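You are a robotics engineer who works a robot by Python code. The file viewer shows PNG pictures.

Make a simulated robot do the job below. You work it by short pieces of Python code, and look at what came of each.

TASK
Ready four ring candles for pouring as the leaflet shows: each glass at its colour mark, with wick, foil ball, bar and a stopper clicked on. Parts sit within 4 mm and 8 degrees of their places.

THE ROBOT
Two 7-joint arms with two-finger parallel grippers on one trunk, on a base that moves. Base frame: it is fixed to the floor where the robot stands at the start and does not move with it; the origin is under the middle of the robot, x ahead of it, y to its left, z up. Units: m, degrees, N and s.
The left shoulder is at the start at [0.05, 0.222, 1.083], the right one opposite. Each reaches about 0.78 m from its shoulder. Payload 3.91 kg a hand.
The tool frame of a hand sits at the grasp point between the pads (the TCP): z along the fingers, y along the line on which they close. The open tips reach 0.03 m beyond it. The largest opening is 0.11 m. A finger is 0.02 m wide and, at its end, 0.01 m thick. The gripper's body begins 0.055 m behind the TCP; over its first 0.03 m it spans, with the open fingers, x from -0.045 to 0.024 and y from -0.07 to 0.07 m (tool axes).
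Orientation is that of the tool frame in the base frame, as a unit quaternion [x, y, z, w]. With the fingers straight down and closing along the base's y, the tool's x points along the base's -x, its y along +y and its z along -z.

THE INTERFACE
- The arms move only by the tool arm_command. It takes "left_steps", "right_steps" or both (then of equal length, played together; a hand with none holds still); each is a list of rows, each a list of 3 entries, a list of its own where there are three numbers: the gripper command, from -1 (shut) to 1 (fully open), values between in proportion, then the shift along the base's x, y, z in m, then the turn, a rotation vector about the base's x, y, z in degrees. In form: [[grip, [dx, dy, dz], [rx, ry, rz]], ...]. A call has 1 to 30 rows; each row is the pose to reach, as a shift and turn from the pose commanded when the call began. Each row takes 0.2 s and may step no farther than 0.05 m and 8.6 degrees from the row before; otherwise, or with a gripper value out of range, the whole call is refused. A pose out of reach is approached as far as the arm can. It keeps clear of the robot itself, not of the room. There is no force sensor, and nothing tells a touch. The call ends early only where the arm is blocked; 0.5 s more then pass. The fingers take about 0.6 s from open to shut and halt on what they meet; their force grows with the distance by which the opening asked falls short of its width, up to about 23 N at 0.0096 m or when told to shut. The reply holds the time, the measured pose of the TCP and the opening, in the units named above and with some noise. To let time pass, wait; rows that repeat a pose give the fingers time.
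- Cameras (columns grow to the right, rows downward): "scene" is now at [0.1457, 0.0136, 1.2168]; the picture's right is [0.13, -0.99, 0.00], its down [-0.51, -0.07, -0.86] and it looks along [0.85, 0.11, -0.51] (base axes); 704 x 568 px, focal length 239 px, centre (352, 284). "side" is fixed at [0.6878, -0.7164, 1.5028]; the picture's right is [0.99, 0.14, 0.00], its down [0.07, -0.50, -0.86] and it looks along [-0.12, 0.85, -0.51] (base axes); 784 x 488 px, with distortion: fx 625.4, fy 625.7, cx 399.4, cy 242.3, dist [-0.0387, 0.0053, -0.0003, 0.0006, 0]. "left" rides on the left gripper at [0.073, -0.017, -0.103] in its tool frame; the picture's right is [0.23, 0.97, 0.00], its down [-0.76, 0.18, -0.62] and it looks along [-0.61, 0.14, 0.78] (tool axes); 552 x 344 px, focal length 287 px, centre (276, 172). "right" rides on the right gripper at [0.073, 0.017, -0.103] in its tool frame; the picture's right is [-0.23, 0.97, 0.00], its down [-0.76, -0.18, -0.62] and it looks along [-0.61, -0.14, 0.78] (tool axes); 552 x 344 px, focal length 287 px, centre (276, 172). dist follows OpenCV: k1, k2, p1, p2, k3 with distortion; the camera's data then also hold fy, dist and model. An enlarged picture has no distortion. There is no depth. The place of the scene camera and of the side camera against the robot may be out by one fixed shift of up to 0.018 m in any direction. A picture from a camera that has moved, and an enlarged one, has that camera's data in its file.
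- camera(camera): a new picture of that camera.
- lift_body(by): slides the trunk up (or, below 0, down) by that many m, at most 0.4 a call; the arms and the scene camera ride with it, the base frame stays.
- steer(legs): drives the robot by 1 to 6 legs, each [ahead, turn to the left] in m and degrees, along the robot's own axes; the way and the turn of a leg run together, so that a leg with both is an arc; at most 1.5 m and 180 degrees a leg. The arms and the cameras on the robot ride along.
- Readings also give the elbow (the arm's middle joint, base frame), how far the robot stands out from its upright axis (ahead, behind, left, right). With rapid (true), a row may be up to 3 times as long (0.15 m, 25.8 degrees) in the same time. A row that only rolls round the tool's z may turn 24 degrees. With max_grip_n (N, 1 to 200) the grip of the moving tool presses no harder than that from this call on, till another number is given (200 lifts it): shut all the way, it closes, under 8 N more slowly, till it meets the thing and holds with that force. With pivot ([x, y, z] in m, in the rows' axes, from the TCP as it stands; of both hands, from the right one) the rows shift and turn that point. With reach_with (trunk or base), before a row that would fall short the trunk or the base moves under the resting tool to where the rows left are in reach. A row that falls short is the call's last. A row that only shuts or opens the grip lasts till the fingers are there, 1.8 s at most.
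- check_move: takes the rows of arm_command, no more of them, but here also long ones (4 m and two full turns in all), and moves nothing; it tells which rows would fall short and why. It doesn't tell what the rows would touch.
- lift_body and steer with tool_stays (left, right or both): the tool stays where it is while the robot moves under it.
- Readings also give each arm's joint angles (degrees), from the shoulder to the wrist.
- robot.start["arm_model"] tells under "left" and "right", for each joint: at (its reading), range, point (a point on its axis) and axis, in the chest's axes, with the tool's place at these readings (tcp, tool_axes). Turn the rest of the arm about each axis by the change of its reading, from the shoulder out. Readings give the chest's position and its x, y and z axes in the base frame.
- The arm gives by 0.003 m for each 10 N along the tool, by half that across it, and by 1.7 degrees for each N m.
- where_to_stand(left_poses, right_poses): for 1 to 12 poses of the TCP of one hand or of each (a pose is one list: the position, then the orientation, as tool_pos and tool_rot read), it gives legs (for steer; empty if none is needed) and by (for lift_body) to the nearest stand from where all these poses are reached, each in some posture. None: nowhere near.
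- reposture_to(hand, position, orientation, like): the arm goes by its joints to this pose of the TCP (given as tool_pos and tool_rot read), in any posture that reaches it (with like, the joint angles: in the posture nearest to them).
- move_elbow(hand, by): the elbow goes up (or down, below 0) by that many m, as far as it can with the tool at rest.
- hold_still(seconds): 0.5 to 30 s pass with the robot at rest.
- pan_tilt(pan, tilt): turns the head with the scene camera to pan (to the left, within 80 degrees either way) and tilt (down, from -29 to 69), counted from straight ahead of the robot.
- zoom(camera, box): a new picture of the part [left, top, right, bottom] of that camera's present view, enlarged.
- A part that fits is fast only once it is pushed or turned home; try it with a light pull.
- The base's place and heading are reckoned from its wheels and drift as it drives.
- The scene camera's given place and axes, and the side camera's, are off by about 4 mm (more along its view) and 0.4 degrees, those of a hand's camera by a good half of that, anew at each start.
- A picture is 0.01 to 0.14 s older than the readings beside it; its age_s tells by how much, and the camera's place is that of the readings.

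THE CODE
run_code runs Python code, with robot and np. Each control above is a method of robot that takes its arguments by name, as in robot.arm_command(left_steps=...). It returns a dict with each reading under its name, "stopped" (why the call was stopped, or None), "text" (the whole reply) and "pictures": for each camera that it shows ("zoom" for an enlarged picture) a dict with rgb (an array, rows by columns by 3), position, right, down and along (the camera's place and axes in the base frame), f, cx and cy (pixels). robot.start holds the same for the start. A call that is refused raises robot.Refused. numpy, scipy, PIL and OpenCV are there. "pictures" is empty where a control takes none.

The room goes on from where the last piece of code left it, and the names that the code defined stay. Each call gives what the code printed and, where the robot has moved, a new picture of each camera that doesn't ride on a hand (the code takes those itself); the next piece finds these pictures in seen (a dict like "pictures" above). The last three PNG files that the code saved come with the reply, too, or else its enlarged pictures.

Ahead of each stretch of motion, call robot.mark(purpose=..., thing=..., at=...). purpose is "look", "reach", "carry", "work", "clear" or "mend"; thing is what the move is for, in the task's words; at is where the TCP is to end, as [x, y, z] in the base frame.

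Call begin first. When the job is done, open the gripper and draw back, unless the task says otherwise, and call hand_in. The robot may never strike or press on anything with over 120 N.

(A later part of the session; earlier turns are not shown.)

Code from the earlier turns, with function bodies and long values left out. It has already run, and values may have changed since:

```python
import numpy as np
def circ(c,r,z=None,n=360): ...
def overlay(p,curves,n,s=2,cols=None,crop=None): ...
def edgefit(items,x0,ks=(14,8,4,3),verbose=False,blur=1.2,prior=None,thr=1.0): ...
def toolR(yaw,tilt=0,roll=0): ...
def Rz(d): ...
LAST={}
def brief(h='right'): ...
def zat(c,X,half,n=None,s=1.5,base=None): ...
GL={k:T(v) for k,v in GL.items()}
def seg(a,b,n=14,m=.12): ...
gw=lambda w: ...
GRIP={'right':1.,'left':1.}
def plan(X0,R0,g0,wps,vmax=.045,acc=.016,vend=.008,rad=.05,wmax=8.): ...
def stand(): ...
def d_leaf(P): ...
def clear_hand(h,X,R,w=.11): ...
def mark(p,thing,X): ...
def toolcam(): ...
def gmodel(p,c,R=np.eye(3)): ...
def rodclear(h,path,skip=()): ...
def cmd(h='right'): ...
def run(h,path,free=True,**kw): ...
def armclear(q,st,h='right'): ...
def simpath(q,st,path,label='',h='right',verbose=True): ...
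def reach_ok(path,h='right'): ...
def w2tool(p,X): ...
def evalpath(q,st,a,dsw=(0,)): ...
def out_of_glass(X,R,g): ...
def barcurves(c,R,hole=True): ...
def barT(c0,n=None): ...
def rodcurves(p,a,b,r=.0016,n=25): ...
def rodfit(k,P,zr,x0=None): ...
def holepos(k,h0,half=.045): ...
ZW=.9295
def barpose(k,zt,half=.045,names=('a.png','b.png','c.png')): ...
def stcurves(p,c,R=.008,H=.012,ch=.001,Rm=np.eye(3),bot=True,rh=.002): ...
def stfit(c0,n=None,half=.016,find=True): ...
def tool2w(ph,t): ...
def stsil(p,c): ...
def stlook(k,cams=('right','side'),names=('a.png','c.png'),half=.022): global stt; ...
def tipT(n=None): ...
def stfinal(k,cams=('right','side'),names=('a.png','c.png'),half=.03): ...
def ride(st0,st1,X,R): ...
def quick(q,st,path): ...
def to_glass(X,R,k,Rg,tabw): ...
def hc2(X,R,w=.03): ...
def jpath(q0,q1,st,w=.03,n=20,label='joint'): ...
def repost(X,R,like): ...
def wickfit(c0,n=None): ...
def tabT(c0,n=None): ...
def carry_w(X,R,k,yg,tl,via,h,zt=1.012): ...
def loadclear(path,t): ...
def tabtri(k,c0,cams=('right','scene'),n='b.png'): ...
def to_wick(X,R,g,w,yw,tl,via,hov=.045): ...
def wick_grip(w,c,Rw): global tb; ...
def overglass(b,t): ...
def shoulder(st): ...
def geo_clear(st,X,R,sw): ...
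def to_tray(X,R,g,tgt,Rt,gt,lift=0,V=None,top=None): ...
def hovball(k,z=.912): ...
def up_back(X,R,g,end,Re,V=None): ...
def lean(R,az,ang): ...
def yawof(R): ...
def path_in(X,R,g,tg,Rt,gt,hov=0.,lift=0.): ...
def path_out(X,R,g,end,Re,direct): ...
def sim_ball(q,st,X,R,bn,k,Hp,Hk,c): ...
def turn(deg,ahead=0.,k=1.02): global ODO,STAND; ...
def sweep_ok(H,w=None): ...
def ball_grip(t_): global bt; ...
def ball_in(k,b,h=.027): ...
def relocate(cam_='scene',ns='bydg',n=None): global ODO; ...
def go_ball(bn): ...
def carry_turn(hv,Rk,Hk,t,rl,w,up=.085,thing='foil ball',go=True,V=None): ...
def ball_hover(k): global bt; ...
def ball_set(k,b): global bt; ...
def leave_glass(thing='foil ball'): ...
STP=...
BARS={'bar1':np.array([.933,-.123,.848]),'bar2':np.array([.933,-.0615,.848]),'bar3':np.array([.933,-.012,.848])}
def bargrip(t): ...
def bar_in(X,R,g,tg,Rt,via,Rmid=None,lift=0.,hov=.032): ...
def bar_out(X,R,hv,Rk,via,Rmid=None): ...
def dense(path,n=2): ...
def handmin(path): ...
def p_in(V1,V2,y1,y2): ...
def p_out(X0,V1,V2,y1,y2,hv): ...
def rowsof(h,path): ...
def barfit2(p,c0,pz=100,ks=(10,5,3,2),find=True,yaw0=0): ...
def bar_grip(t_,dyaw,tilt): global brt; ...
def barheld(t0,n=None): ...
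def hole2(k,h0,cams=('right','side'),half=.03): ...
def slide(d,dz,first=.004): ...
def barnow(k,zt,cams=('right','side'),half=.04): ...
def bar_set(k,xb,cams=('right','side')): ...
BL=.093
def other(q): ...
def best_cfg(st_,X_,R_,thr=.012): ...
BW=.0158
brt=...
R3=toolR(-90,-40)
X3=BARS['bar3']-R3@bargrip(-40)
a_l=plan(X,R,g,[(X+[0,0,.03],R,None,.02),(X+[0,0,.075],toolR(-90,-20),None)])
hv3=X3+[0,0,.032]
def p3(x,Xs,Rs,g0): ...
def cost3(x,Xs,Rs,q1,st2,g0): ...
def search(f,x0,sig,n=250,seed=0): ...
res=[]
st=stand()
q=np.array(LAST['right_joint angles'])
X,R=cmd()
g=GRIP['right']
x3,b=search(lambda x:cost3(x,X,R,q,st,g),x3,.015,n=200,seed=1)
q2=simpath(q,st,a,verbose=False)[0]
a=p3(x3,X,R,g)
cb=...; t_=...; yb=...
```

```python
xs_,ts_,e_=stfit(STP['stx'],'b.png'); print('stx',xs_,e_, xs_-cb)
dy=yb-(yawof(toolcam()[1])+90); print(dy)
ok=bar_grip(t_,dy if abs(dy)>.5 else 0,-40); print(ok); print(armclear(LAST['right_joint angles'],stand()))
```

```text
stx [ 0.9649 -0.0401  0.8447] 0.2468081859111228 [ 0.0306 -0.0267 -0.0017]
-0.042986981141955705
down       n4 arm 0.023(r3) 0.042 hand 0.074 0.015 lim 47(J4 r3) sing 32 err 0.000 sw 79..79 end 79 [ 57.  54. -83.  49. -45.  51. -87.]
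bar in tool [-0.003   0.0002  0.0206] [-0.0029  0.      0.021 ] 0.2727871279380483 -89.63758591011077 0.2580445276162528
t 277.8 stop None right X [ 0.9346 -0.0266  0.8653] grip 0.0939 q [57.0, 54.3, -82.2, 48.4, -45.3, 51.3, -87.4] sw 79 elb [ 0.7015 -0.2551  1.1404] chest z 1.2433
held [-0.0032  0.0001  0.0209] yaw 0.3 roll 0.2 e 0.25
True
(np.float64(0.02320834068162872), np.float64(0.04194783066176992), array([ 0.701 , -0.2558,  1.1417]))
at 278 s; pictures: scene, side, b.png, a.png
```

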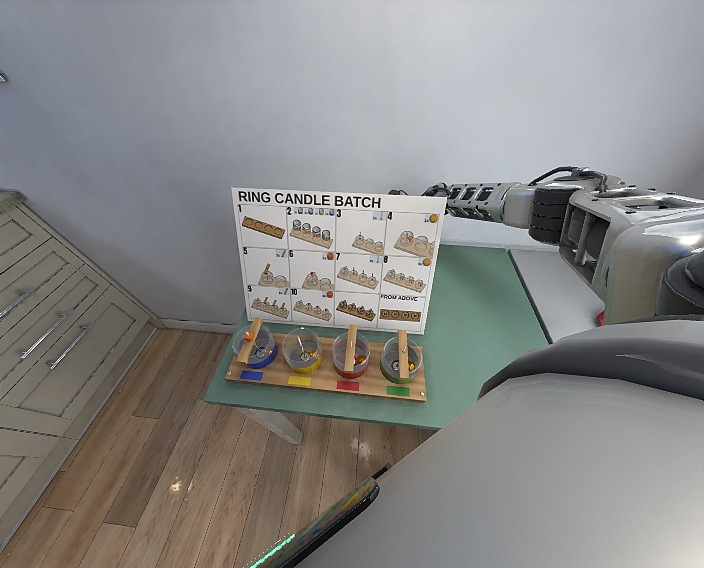

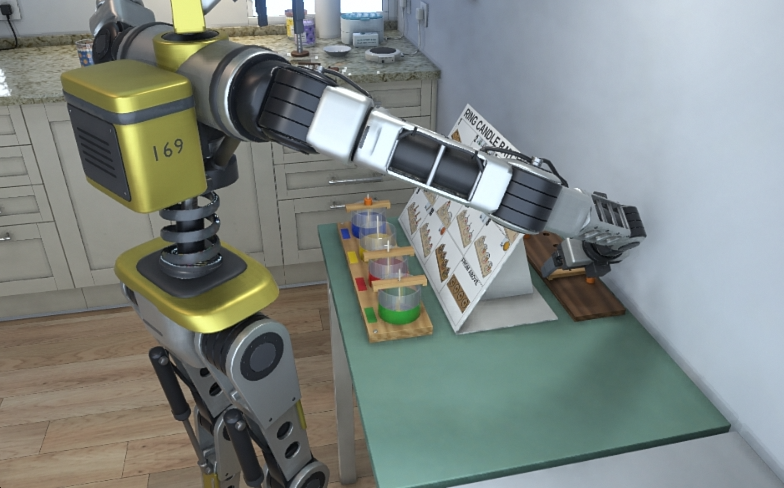

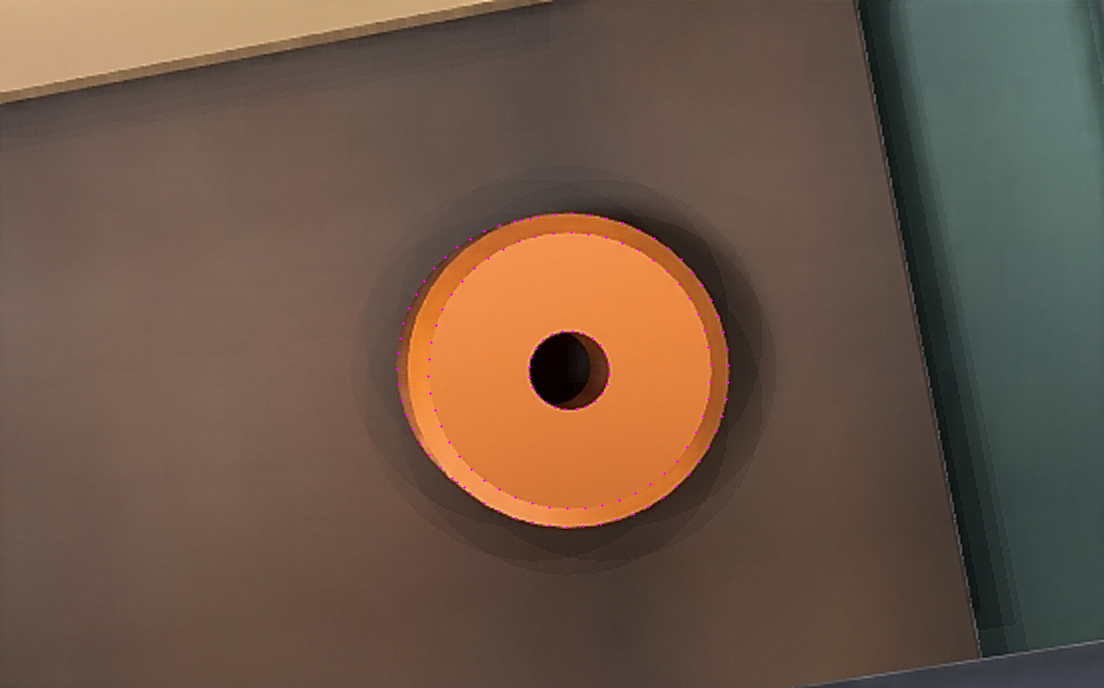

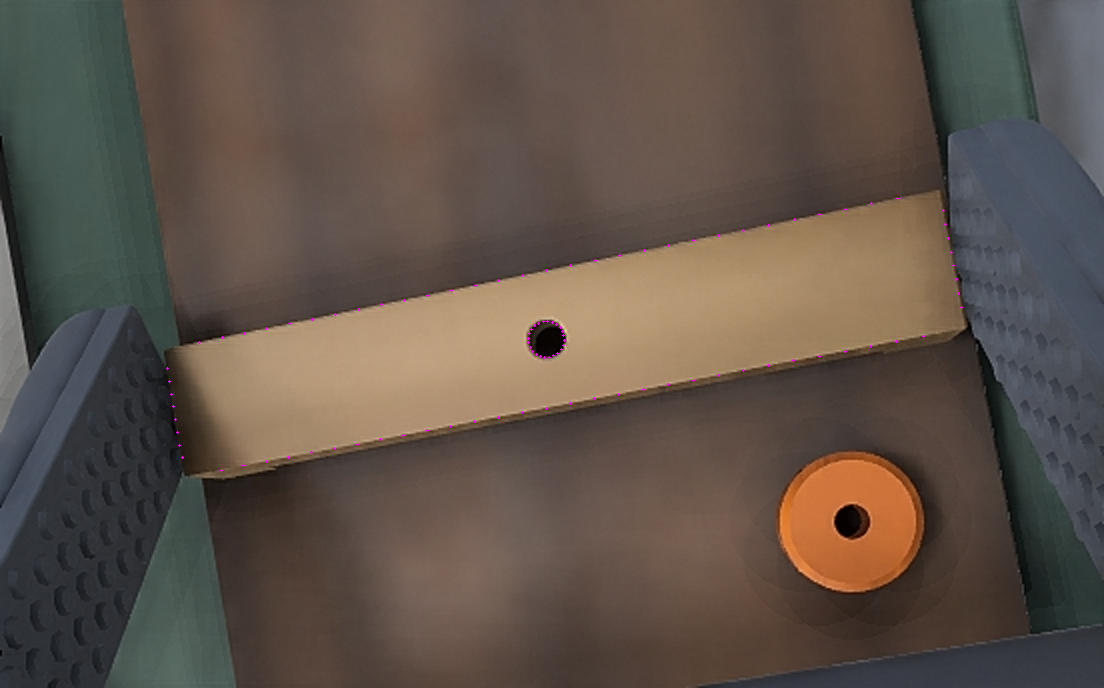

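```python
STP['stx']=np.array([.9645,-.039,.847])
st=stand(); q=np.array(LAST['right_joint angles']); X,R=cmd(); g=GRIP['right']
Rk=Rz(-.3)@R; hv=np.r_[GL['yellow'][:2],ZW+.0205]-Rk@brt; print(hv,yawof(Rk))
def o3(x):
    return plan(X,R,g,[(X+[0,0,.04],R,None,.03),(x[6:9],lean(toolR(x[9]*200,x[10]*200),0,x[11]*200),None,.08),(x[0:3],lean(toolR(x[3]*200,x[4]*200),0,x[5]*200),None,.1),(hv+[x[12],x[13],.045],toolR(-90,x[14]*200),None,.03),(hv,Rk,None)],vend=.006)
def barpts(a,t):
    return np.concatenate([np.array([X_+R_@(t+[0,y,.006]) for y in np.linspace(-.047,.047,7)]) for X_,R_,_ in dense(a)])
def costo(x):
    try: a=o3(x)
    except Exception: return 9,None
    aw=[(X_,R_,gw(.094)) for X_,R_,_ in a]
    qe,ac,hc,lim,err=quick(q,st,aw); hl=min(clear_hand('right',X_,R_,.094)[0] for X_,R_,_ in dense(a)); rc=min(rodclear('right',aw[-6:]).values()); ld=d_leaf(barpts(a,brt)).min()-.01
    c=len(a)*.01+10*max(0,.023-ac)+10*max(0,.035-hl)+10*max(0,.015-hc)+.03*max(0,6-lim)+50*err+10*max(0,.012-rc)+10*max(0,.03-ld)+(qe[1]>90)
    return c,(len(a),ac,hl,hc,lim,err,rc,ld,qe)
xo,b=search(costo,np.r_[x3[:12],0.01,0,-.18],.02,n=250); print(np.round(xo,3),b)
a=o3(xo)
for X_,R_,g_ in a: print(np.round(X_,3),round(yawof(R_)),np.round(R_[:,2],2),np.round(clear_hand('right',X_,R_,.094),3))
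q2=simpath(q,st,[(X_,R_,gw(.094)) for X_,R_,_ in a],'out')[0]; print(np.round(evalpath(q,st,a,(-6,-3,0,3,6)),3)); print(reach_ok(a))
simpath(q2,st,plan(hv,Rk,gw(.094),[(hv-[0,0,.045],Rk,None)]),'down')
```

```text
[0.586  0.1217 0.9681] -90.06887792076688
[ 0.713  0.149  1.183 -0.49  -0.082 -0.031  0.93  -0.082  1.153 -0.466 -0.265 -0.009  0.04  -0.035 -0.14 ] (np.float64(0.21000004695233265), (21, np.float64(0.02479437099973867), np.float64(0.038323411121234496), np.float64(0.015326928244776106), np.float64(7.054684870732444), np.float64(9.39046653061826e-10), np.float64(0.044), np.float64(0.0400971085650016), array([  64.6269,   55.8435,  -95.9436,  136.2393, -144.3851,   48.8367,   40.0293])))
[ 0.935 -0.027  0.882] -90 [ 0.    0.64 -0.77] [0.079 0.015]
[ 0.934 -0.029  0.914] -90 [ 0.    0.65 -0.76] [0.069 0.016]
[ 0.934 -0.038  0.956] -91 [ 0.01  0.68 -0.73] [0.05  0.016]
[ 0.933 -0.047  0.998] -92 [ 0.01  0.71 -0.71] [0.04  0.017]
[ 0.932 -0.057  1.041] -93 [ 0.01  0.74 -0.68] [0.04  0.018]
[ 0.931 -0.066  1.083] -94 [ 0.02  0.76 -0.64] [0.039 0.019]
[ 0.922 -0.066  1.126] -95 [ 0.03  0.79 -0.61] [0.047 0.028]
[ 0.897 -0.046  1.153] -96 [ 0.02  0.75 -0.66] [0.045 0.052]
[ 0.867 -0.015  1.161] -97 [ 0.01  0.68 -0.73] [0.047 0.081]
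[0.838 0.016 1.165] -98 [-0.    0.61 -0.8 ] [0.061 0.109]
[0.808 0.048 1.17 ] -98 [-0.02  0.53 -0.85] [0.065 0.137]
[0.778 0.08  1.174] -99 [-0.03  0.44 -0.9 ] [0.052 0.165]
[0.746 0.108 1.171] -99 [-0.05  0.35 -0.94] [0.048 0.195]
[0.711 0.125 1.153] -99 [-0.06  0.29 -0.96] [0.054 0.229]
[0.683 0.124 1.12 ] -97 [-0.04  0.34 -0.94] [0.062 0.26 ]
[0.662 0.113 1.084] -95 [-0.03  0.38 -0.92] [0.062 0.283]
[0.643 0.099 1.047] -92 [-0.01  0.43 -0.9 ] [0.06  0.305]
[0.623 0.093 1.012] -90 [ 0.    0.48 -0.88] [0.061 0.327]
[0.604 0.105 0.989] -90 [ 0.    0.56 -0.83] [0.065 0.346]
[0.592 0.116 0.975] -90 [ 0.    0.62 -0.79] [0.069 0.358]
[0.586 0.122 0.968] -90 [ 0.01  0.64 -0.77] [0.071 0.364]
out        n21 arm 0.025(r0) 0.043 hand 0.039 0.015 lim 7(J4 r18) sing 10 err 0.000 sw 79..99 end 93 [  64.   56.  -96.  136. -144.   49.   40.]
[[ 0.024  9.596  7.056  0.    88.175 71.663 55.156]
 [ 0.024  9.688  7.055  0.    90.482 68.027 55.581]
 [ 0.025  9.842  7.055  0.    92.709 64.443 55.854]
 [ 0.025 10.059  7.054  0.    94.866 60.931 55.988]
 [ 0.025 10.339  7.053  0.    96.952 57.52  55.993]]
True
down       n3 arm 0.100(r2) 0.247 hand 0.049 0.364 lim 9(J4 r0) sing 35 err 0.000 sw 93..93 end 93 [  58.   54.  -98.  131. -152.   45.   41.]
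at 278 s; pictures: scene, side
```

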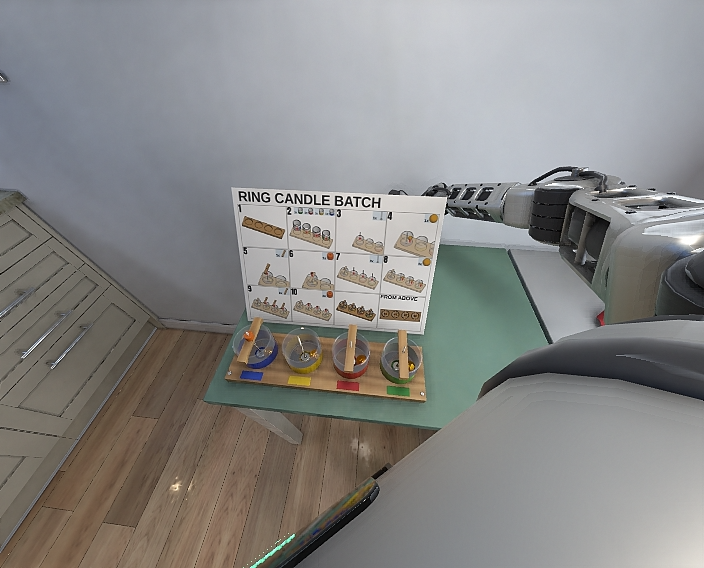

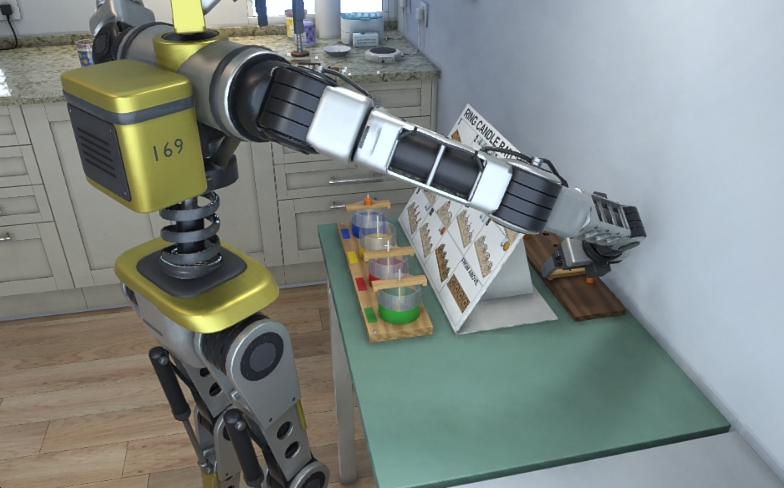

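```python
x=xo.copy(); x[1]=.135; x[12]=.04; x[13]=-.005; x[14]=-.13; c=costo(x); print(c)
if c[0]<.24: xo=x
a=o3(xo); mark('carry','bar',hv-[0,0,.0437])
if reach_ok(a) and run('right',a):
    brief(); brt=barheld(brt,'a.png')
    Xm,Rm=toolcam(); h0=Xm+Rm@brt; print((h0-GL['yellow'])*1000)
    zat('side',h0-[0,0,.01],.06,'c.png'); zat('scene',h0-[0,0,.01],.06,'b.png')
```

```text
(np.float64(0.21000004724855575), (21, np.float64(0.024793661561994564), np.float64(0.03822438130478432), np.float64(0.015326928244776106), np.float64(7.760740659171546), np.float64(9.449711153242052e-10), np.float64(0.041), np.float64(0.0397341143171754), array([  64.8373,   55.8309,  -96.1704,  136.2393, -144.428 ,   48.7656,   40.1614])))
t 282.5 stop None right X [0.587  0.1224 0.9696] grip 0.0938 q [68.8, 56.0, -99.3, 136.5, -143.5, 47.5, 41.6] sw 90 elb [ 0.7124 -0.2559  1.1695] chest z 1.2388
held [-0.0031  0.      0.0208] yaw -0.2 roll 1.3 e 0.51
[  0.2026   2.6834 119.3781]
at 282 s; pictures: scene, side, a.png, c.png, b.png
```

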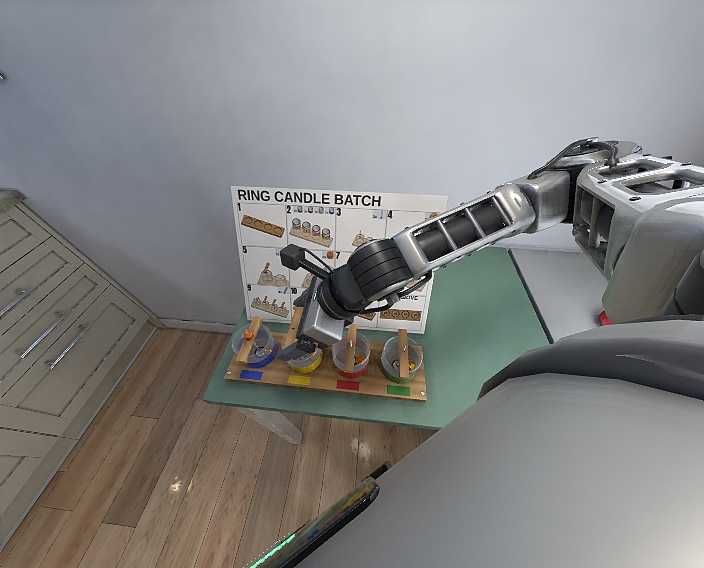

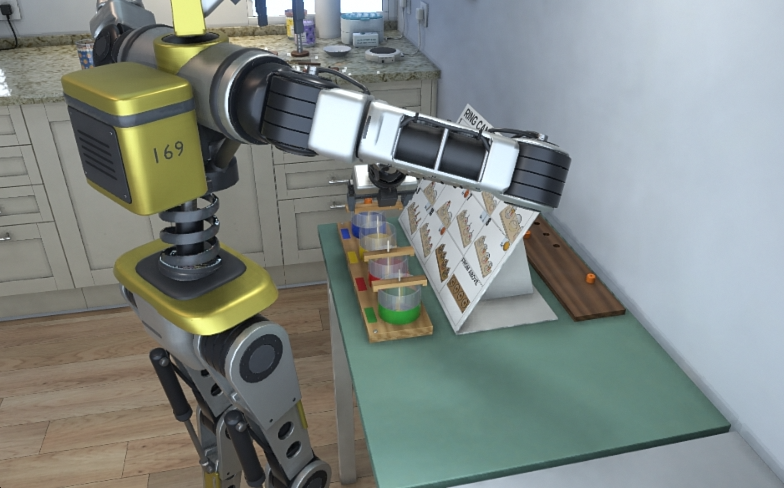

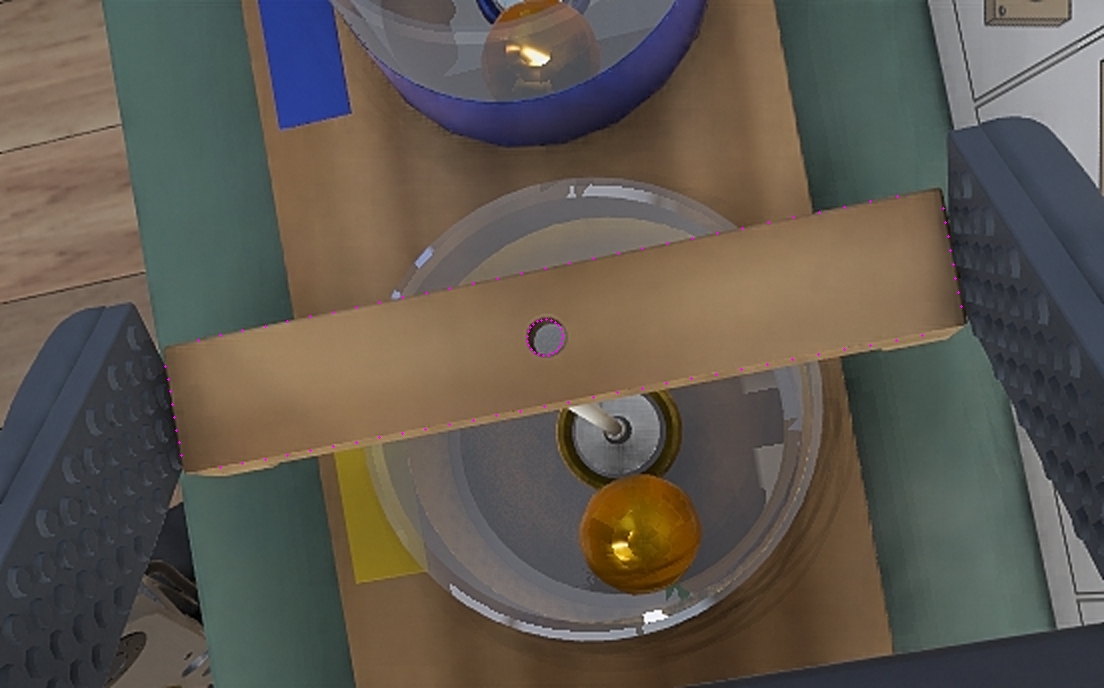

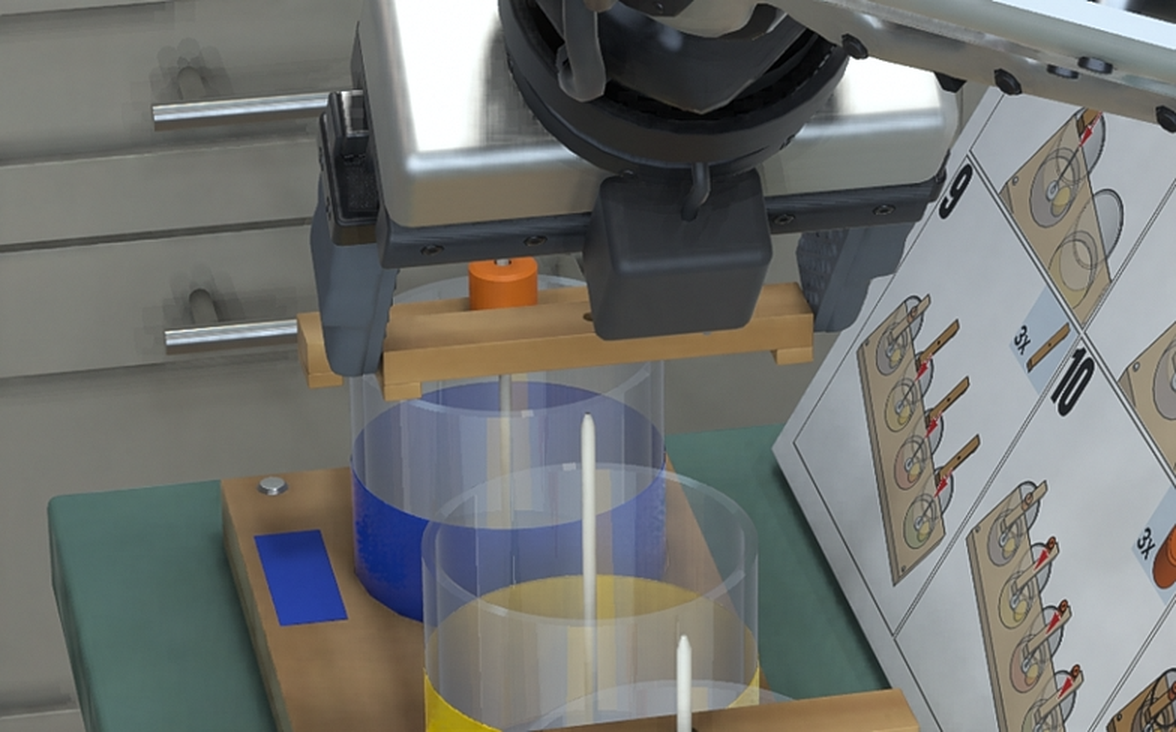

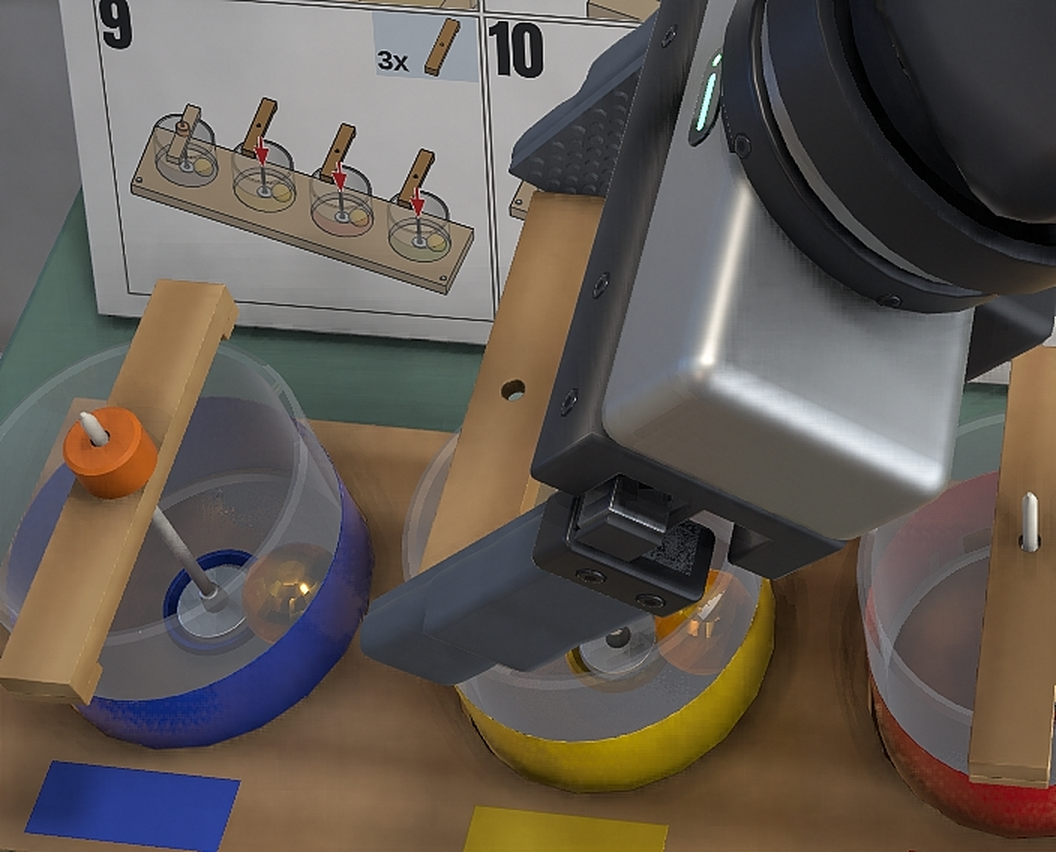

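```python
k='yellow'
hh,P=hole2(k,h0,('scene','side'))
x=barnow(k,h0[2],('scene','side'))
# hand camera: register on the tab / wick
p=zat('right',np.r_[GL[k][:2],.9],.03)
overlay(p,[seg(GL[k]+[0,0,.005],np.r_[GL[k][:2],ZW],20,0),circ(GL[k]+[0,0,.006],.01,0,40)]+gmodel(p,GL[k]),'b.png',2)
```

```text
hole [  3.2016   4.6718 119.1778] [0.0509 0.0509]
bar [  3.1878   2.0024 120.4474] [7.0974 2.6869 3.9409] 0.3415188190301343
at 282 s; pictures: a.png, c.png, b.png
```

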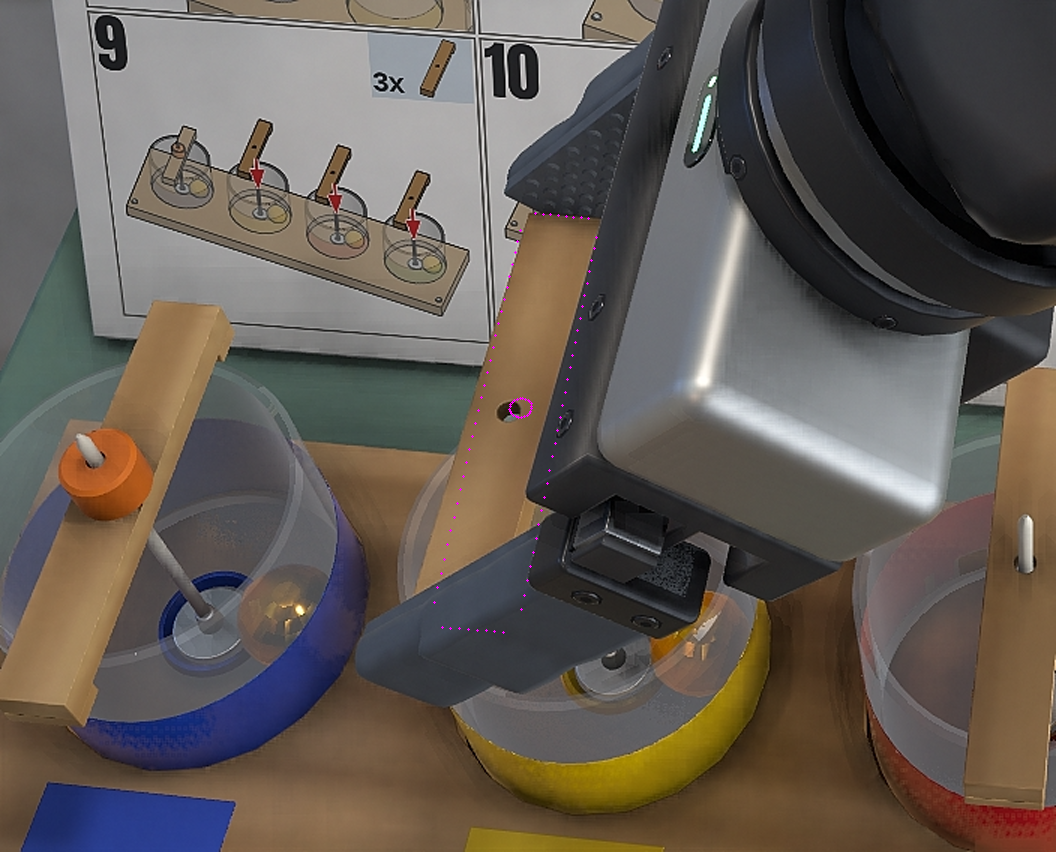

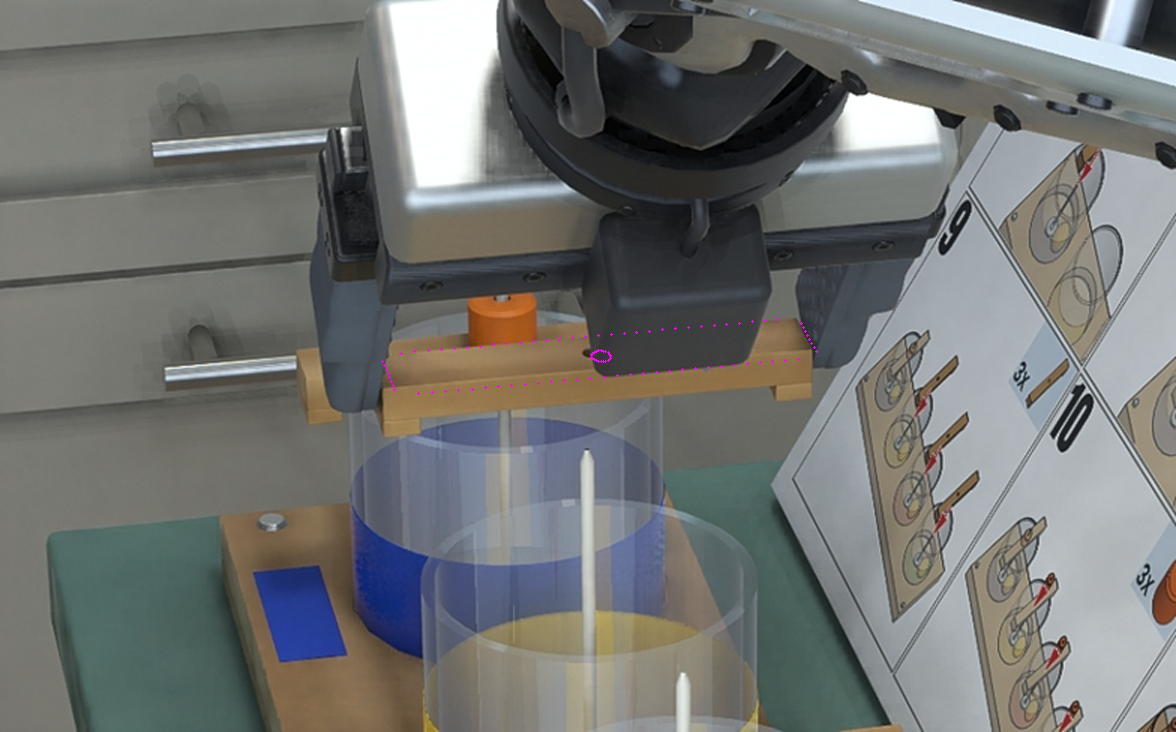

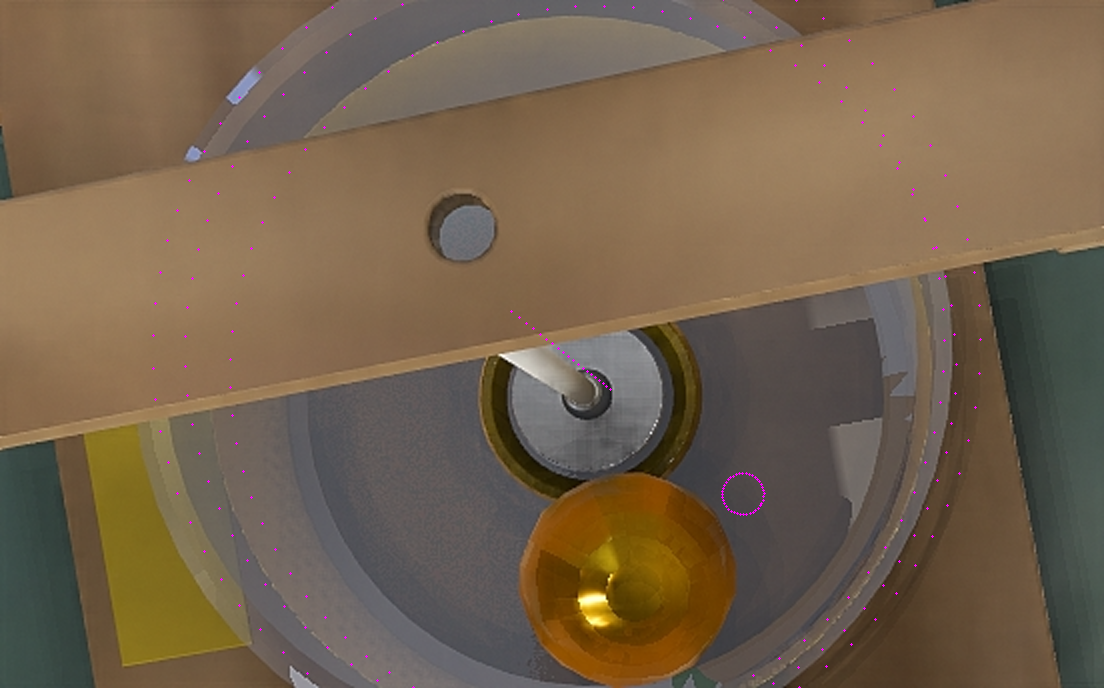

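```python
p=zat('right',np.r_[GL[k][:2],.9],.03)
ct=GL[k]+[0,0,.0065]
def arcs(c,r,a0,a1,n=40):
    an=np.radians(np.linspace(a0,a1,n)); return np.c_[c[0]+r*np.cos(an),c[1]+r*np.sin(an),np.full(n,c[2])]
x,e=edgefit([(p,lambda x:[arcs(ct+[x[0],x[1],0],.0089,170,400)])],[-.0025,0],ks=(10,5,3,2)); print('tab shift',x*1000,e)
sh=np.r_[x,0]; hw=tool2w(p,brt)-sh; print('hole rel tab',(hw-GL[k])*1000, 'cam',(p['position']-sh-GL[k])*1000)
overlay(p,[arcs(ct+sh,.0089,0,360),seg(ct+sh,np.r_[GL[k][:2],ZW]+sh,30,0)]+gmodel(p,GL[k]+sh),'b.png',2)
# side
ps=zat('side',h0-[0,0,.012],.035); Rb=Rz(-.2)
def boxe(c):
    o=[]
    for z in(0,-.009):
        o.append(seg(c+Rb@[-BL/2,-BW/2,z],c+Rb@[BL/2,-BW/2,z],30,0))
    for s in(-1,1): o.append(seg(c+Rb@[s*BL/2,-BW/2,0],c+Rb@[s*BL/2,-BW/2,-.012],8,0))
    return o+[circ(c,.00225,None,20)]
overlay(ps,boxe(hw)+[seg(ct,np.r_[GL[k][:2],ZW],30,0)],'c.png',1.5)
pc=zat('scene',h0-[0,0,.03],.04); overlay(pc,barcurves(hw,Rb,False)+[arcs(ct,.0089,0,360)]+gmodel(pc,GL[k]),'a.png',1.5)
```

```text
tab shift [-3.0205 -0.8951] 0.27483962212262036
hole rel tab [  2.5498   4.5453 118.9204] cam [ 19.9343 -18.3914 263.5719]
at 282 s; pictures: b.png, c.png, a.png
```

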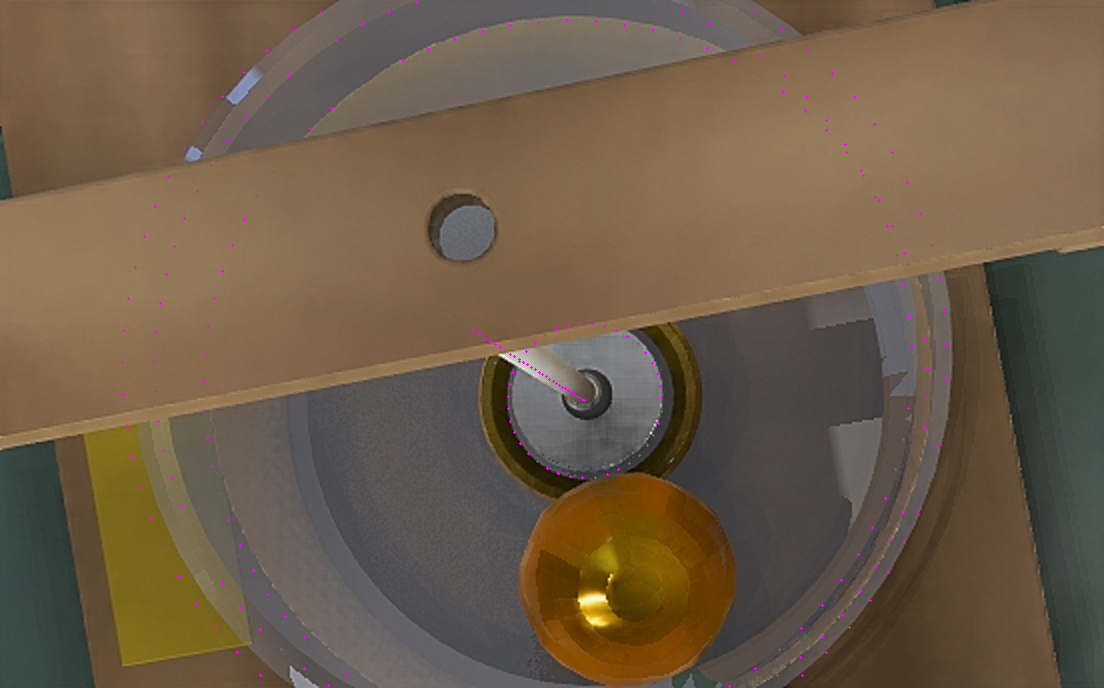

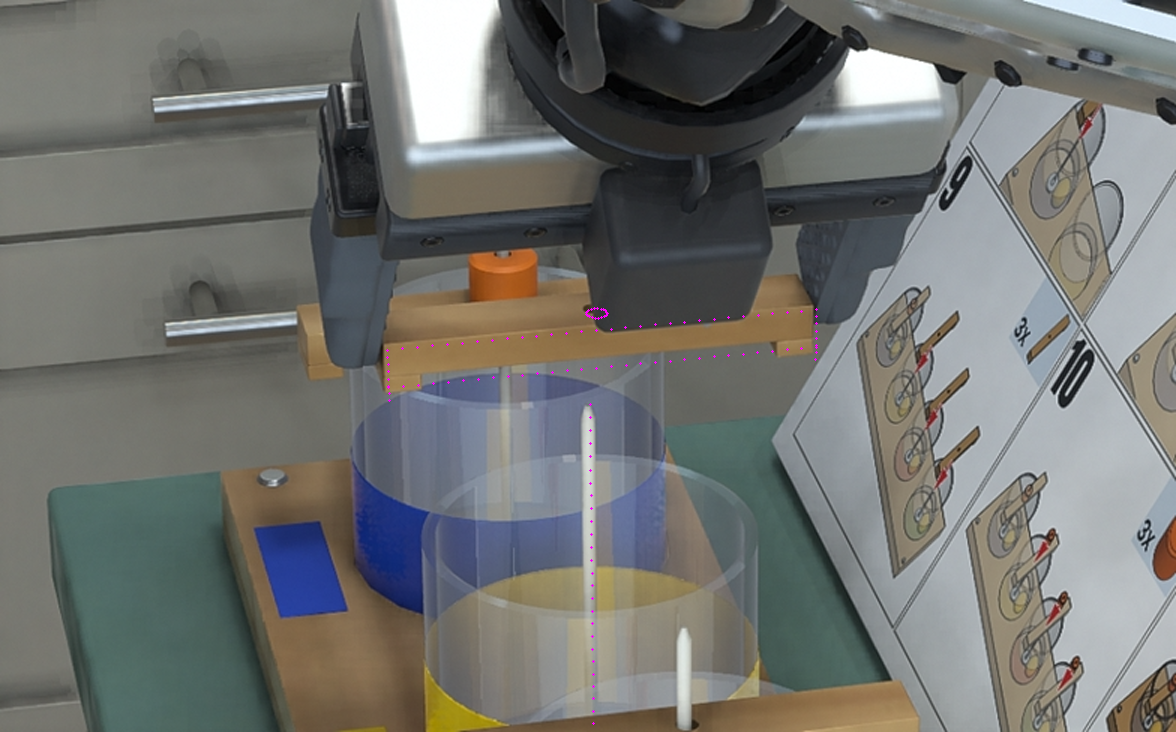

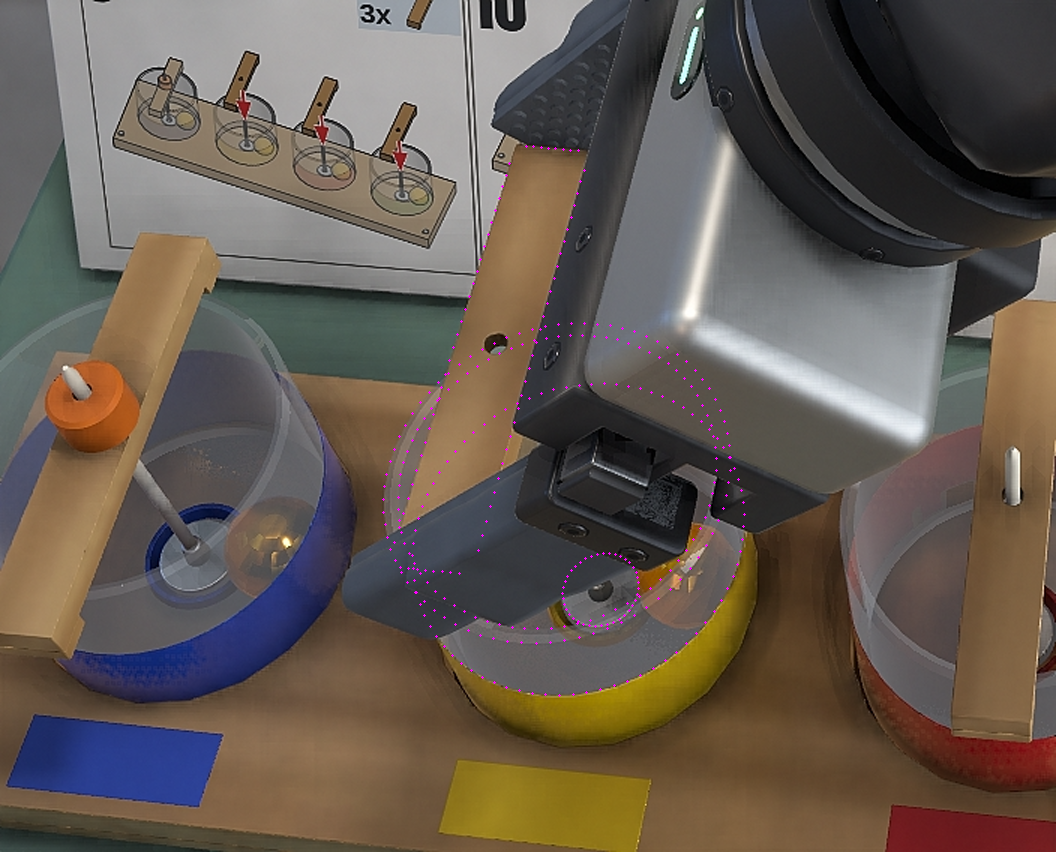

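```python
ok=slide([-.0025,-.0045],-.037)
brt=barheld(brt)
def bar_rel(k,n='a.png'):
    p=zat('right',np.r_[GL[k][:2],.9],.04); Xm,Rm=toolcam(); h=tool2w(p,brt)
    x,e=edgefit([(p,lambda x:gmodel(p,GL[k]+[x[0],x[1],0]))],[-.002,-.001],ks=(8,5,3,2)); sh=np.r_[x,0]
    overlay(p,gmodel(p,GL[k]+sh)+barcurves(h,Rz(-.2)),n,2); print('shift',x*1000,e,'hole',(h-sh-GL[k])*1000); return h-sh
hw=bar_rel(k)
ps=zat('side',hw,.035); overlay(ps,boxe(hw),'c.png',1.5)
pc=zat('scene',hw,.04); overlay(pc,barcurves(hw,Rb,False)+gmodel(pc,GL[k]),'b.png',1.5)
```

```text
t 284.4 stop None right X [0.5842 0.1176 0.9306] grip 0.0938 q [61.9, 55.4, -100.3, 132.9, -151.3, 44.4, 42.3] sw 91 elb [ 0.7012 -0.2578  1.1499] chest z 1.2387
held [-0.0033  0.0001  0.0204] yaw -0.5 roll 6.5 e 0.57
shift [-1.0543 -1.0565] 0.24428666517674946 hole [-0.5938 -1.2169 82.2853]
at 284 s; pictures: scene, side, a.png, c.png, b.png
```

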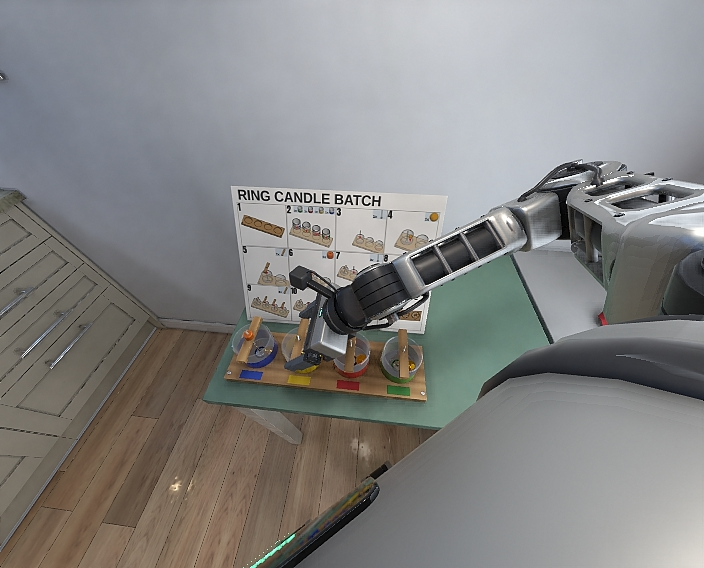

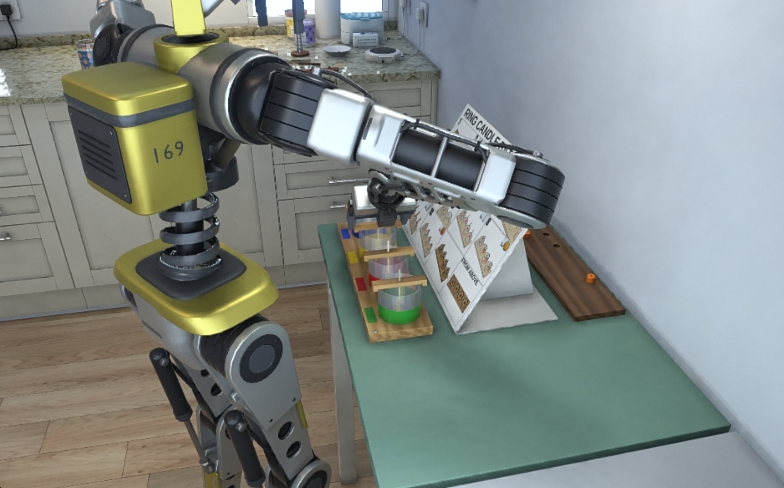

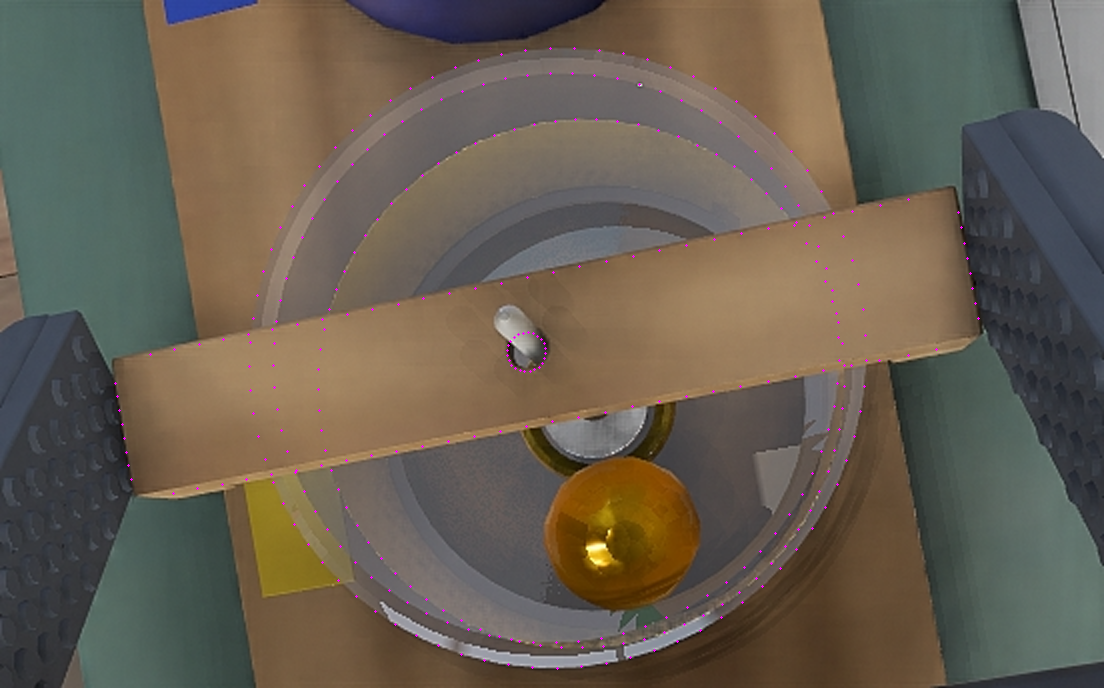

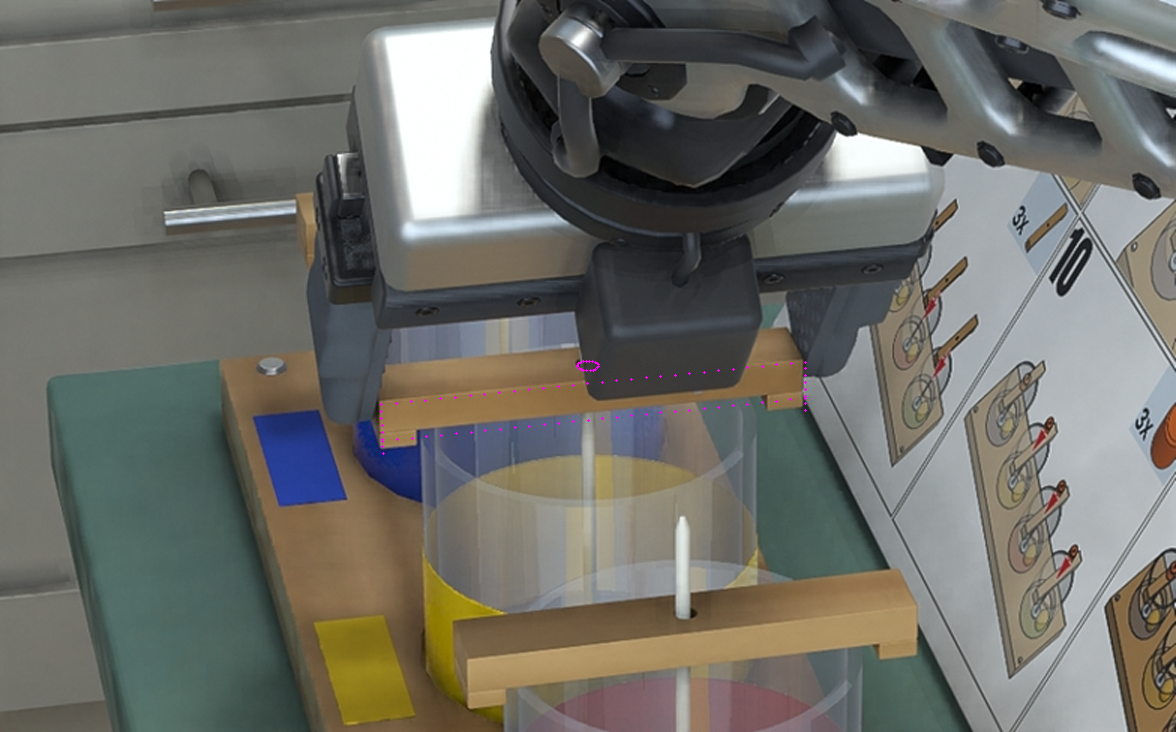

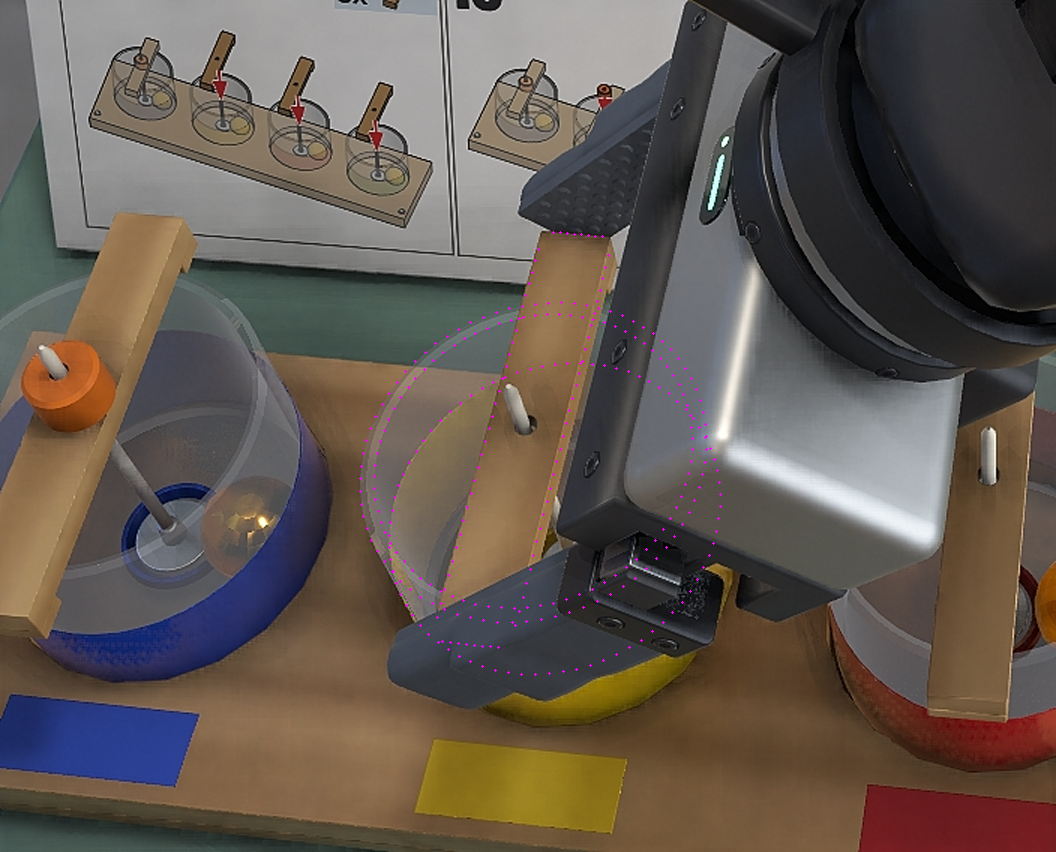

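```python
X,R=cmd(); g=GRIP['right']; d=np.array([.0006,.0008,-.0063])
run('right',[(X+d*[1,1,.3],R,g),(X+d*[1,1,.7],R,g),(X+d,R,g)],free=False); brief()
brt=barheld(brt); hw=bar_rel(k); dd=(hw-GL[k])*1000
ps=zat('side',hw,.035); overlay(ps,boxe(hw)+gmodel(ps,GL[k]),'c.png',1.5)
```

```text
t 285.4 stop None right X [0.5838 0.1187 0.9265] grip 0.0938 q [61.3, 55.0, -100.3, 132.0, -151.9, 44.0, 42.3] sw 91 elb [ 0.7046 -0.2538  1.145 ] chest z 1.2387
held [-0.0034  0.0001  0.0205] yaw -0.6 roll 5.4 e 0.62
shift [-1.6747 -1.2657] 0.6319779577885927 hole [-0.0183  0.3719 76.366 ]
at 285 s; pictures: scene, side, a.png, c.png
```

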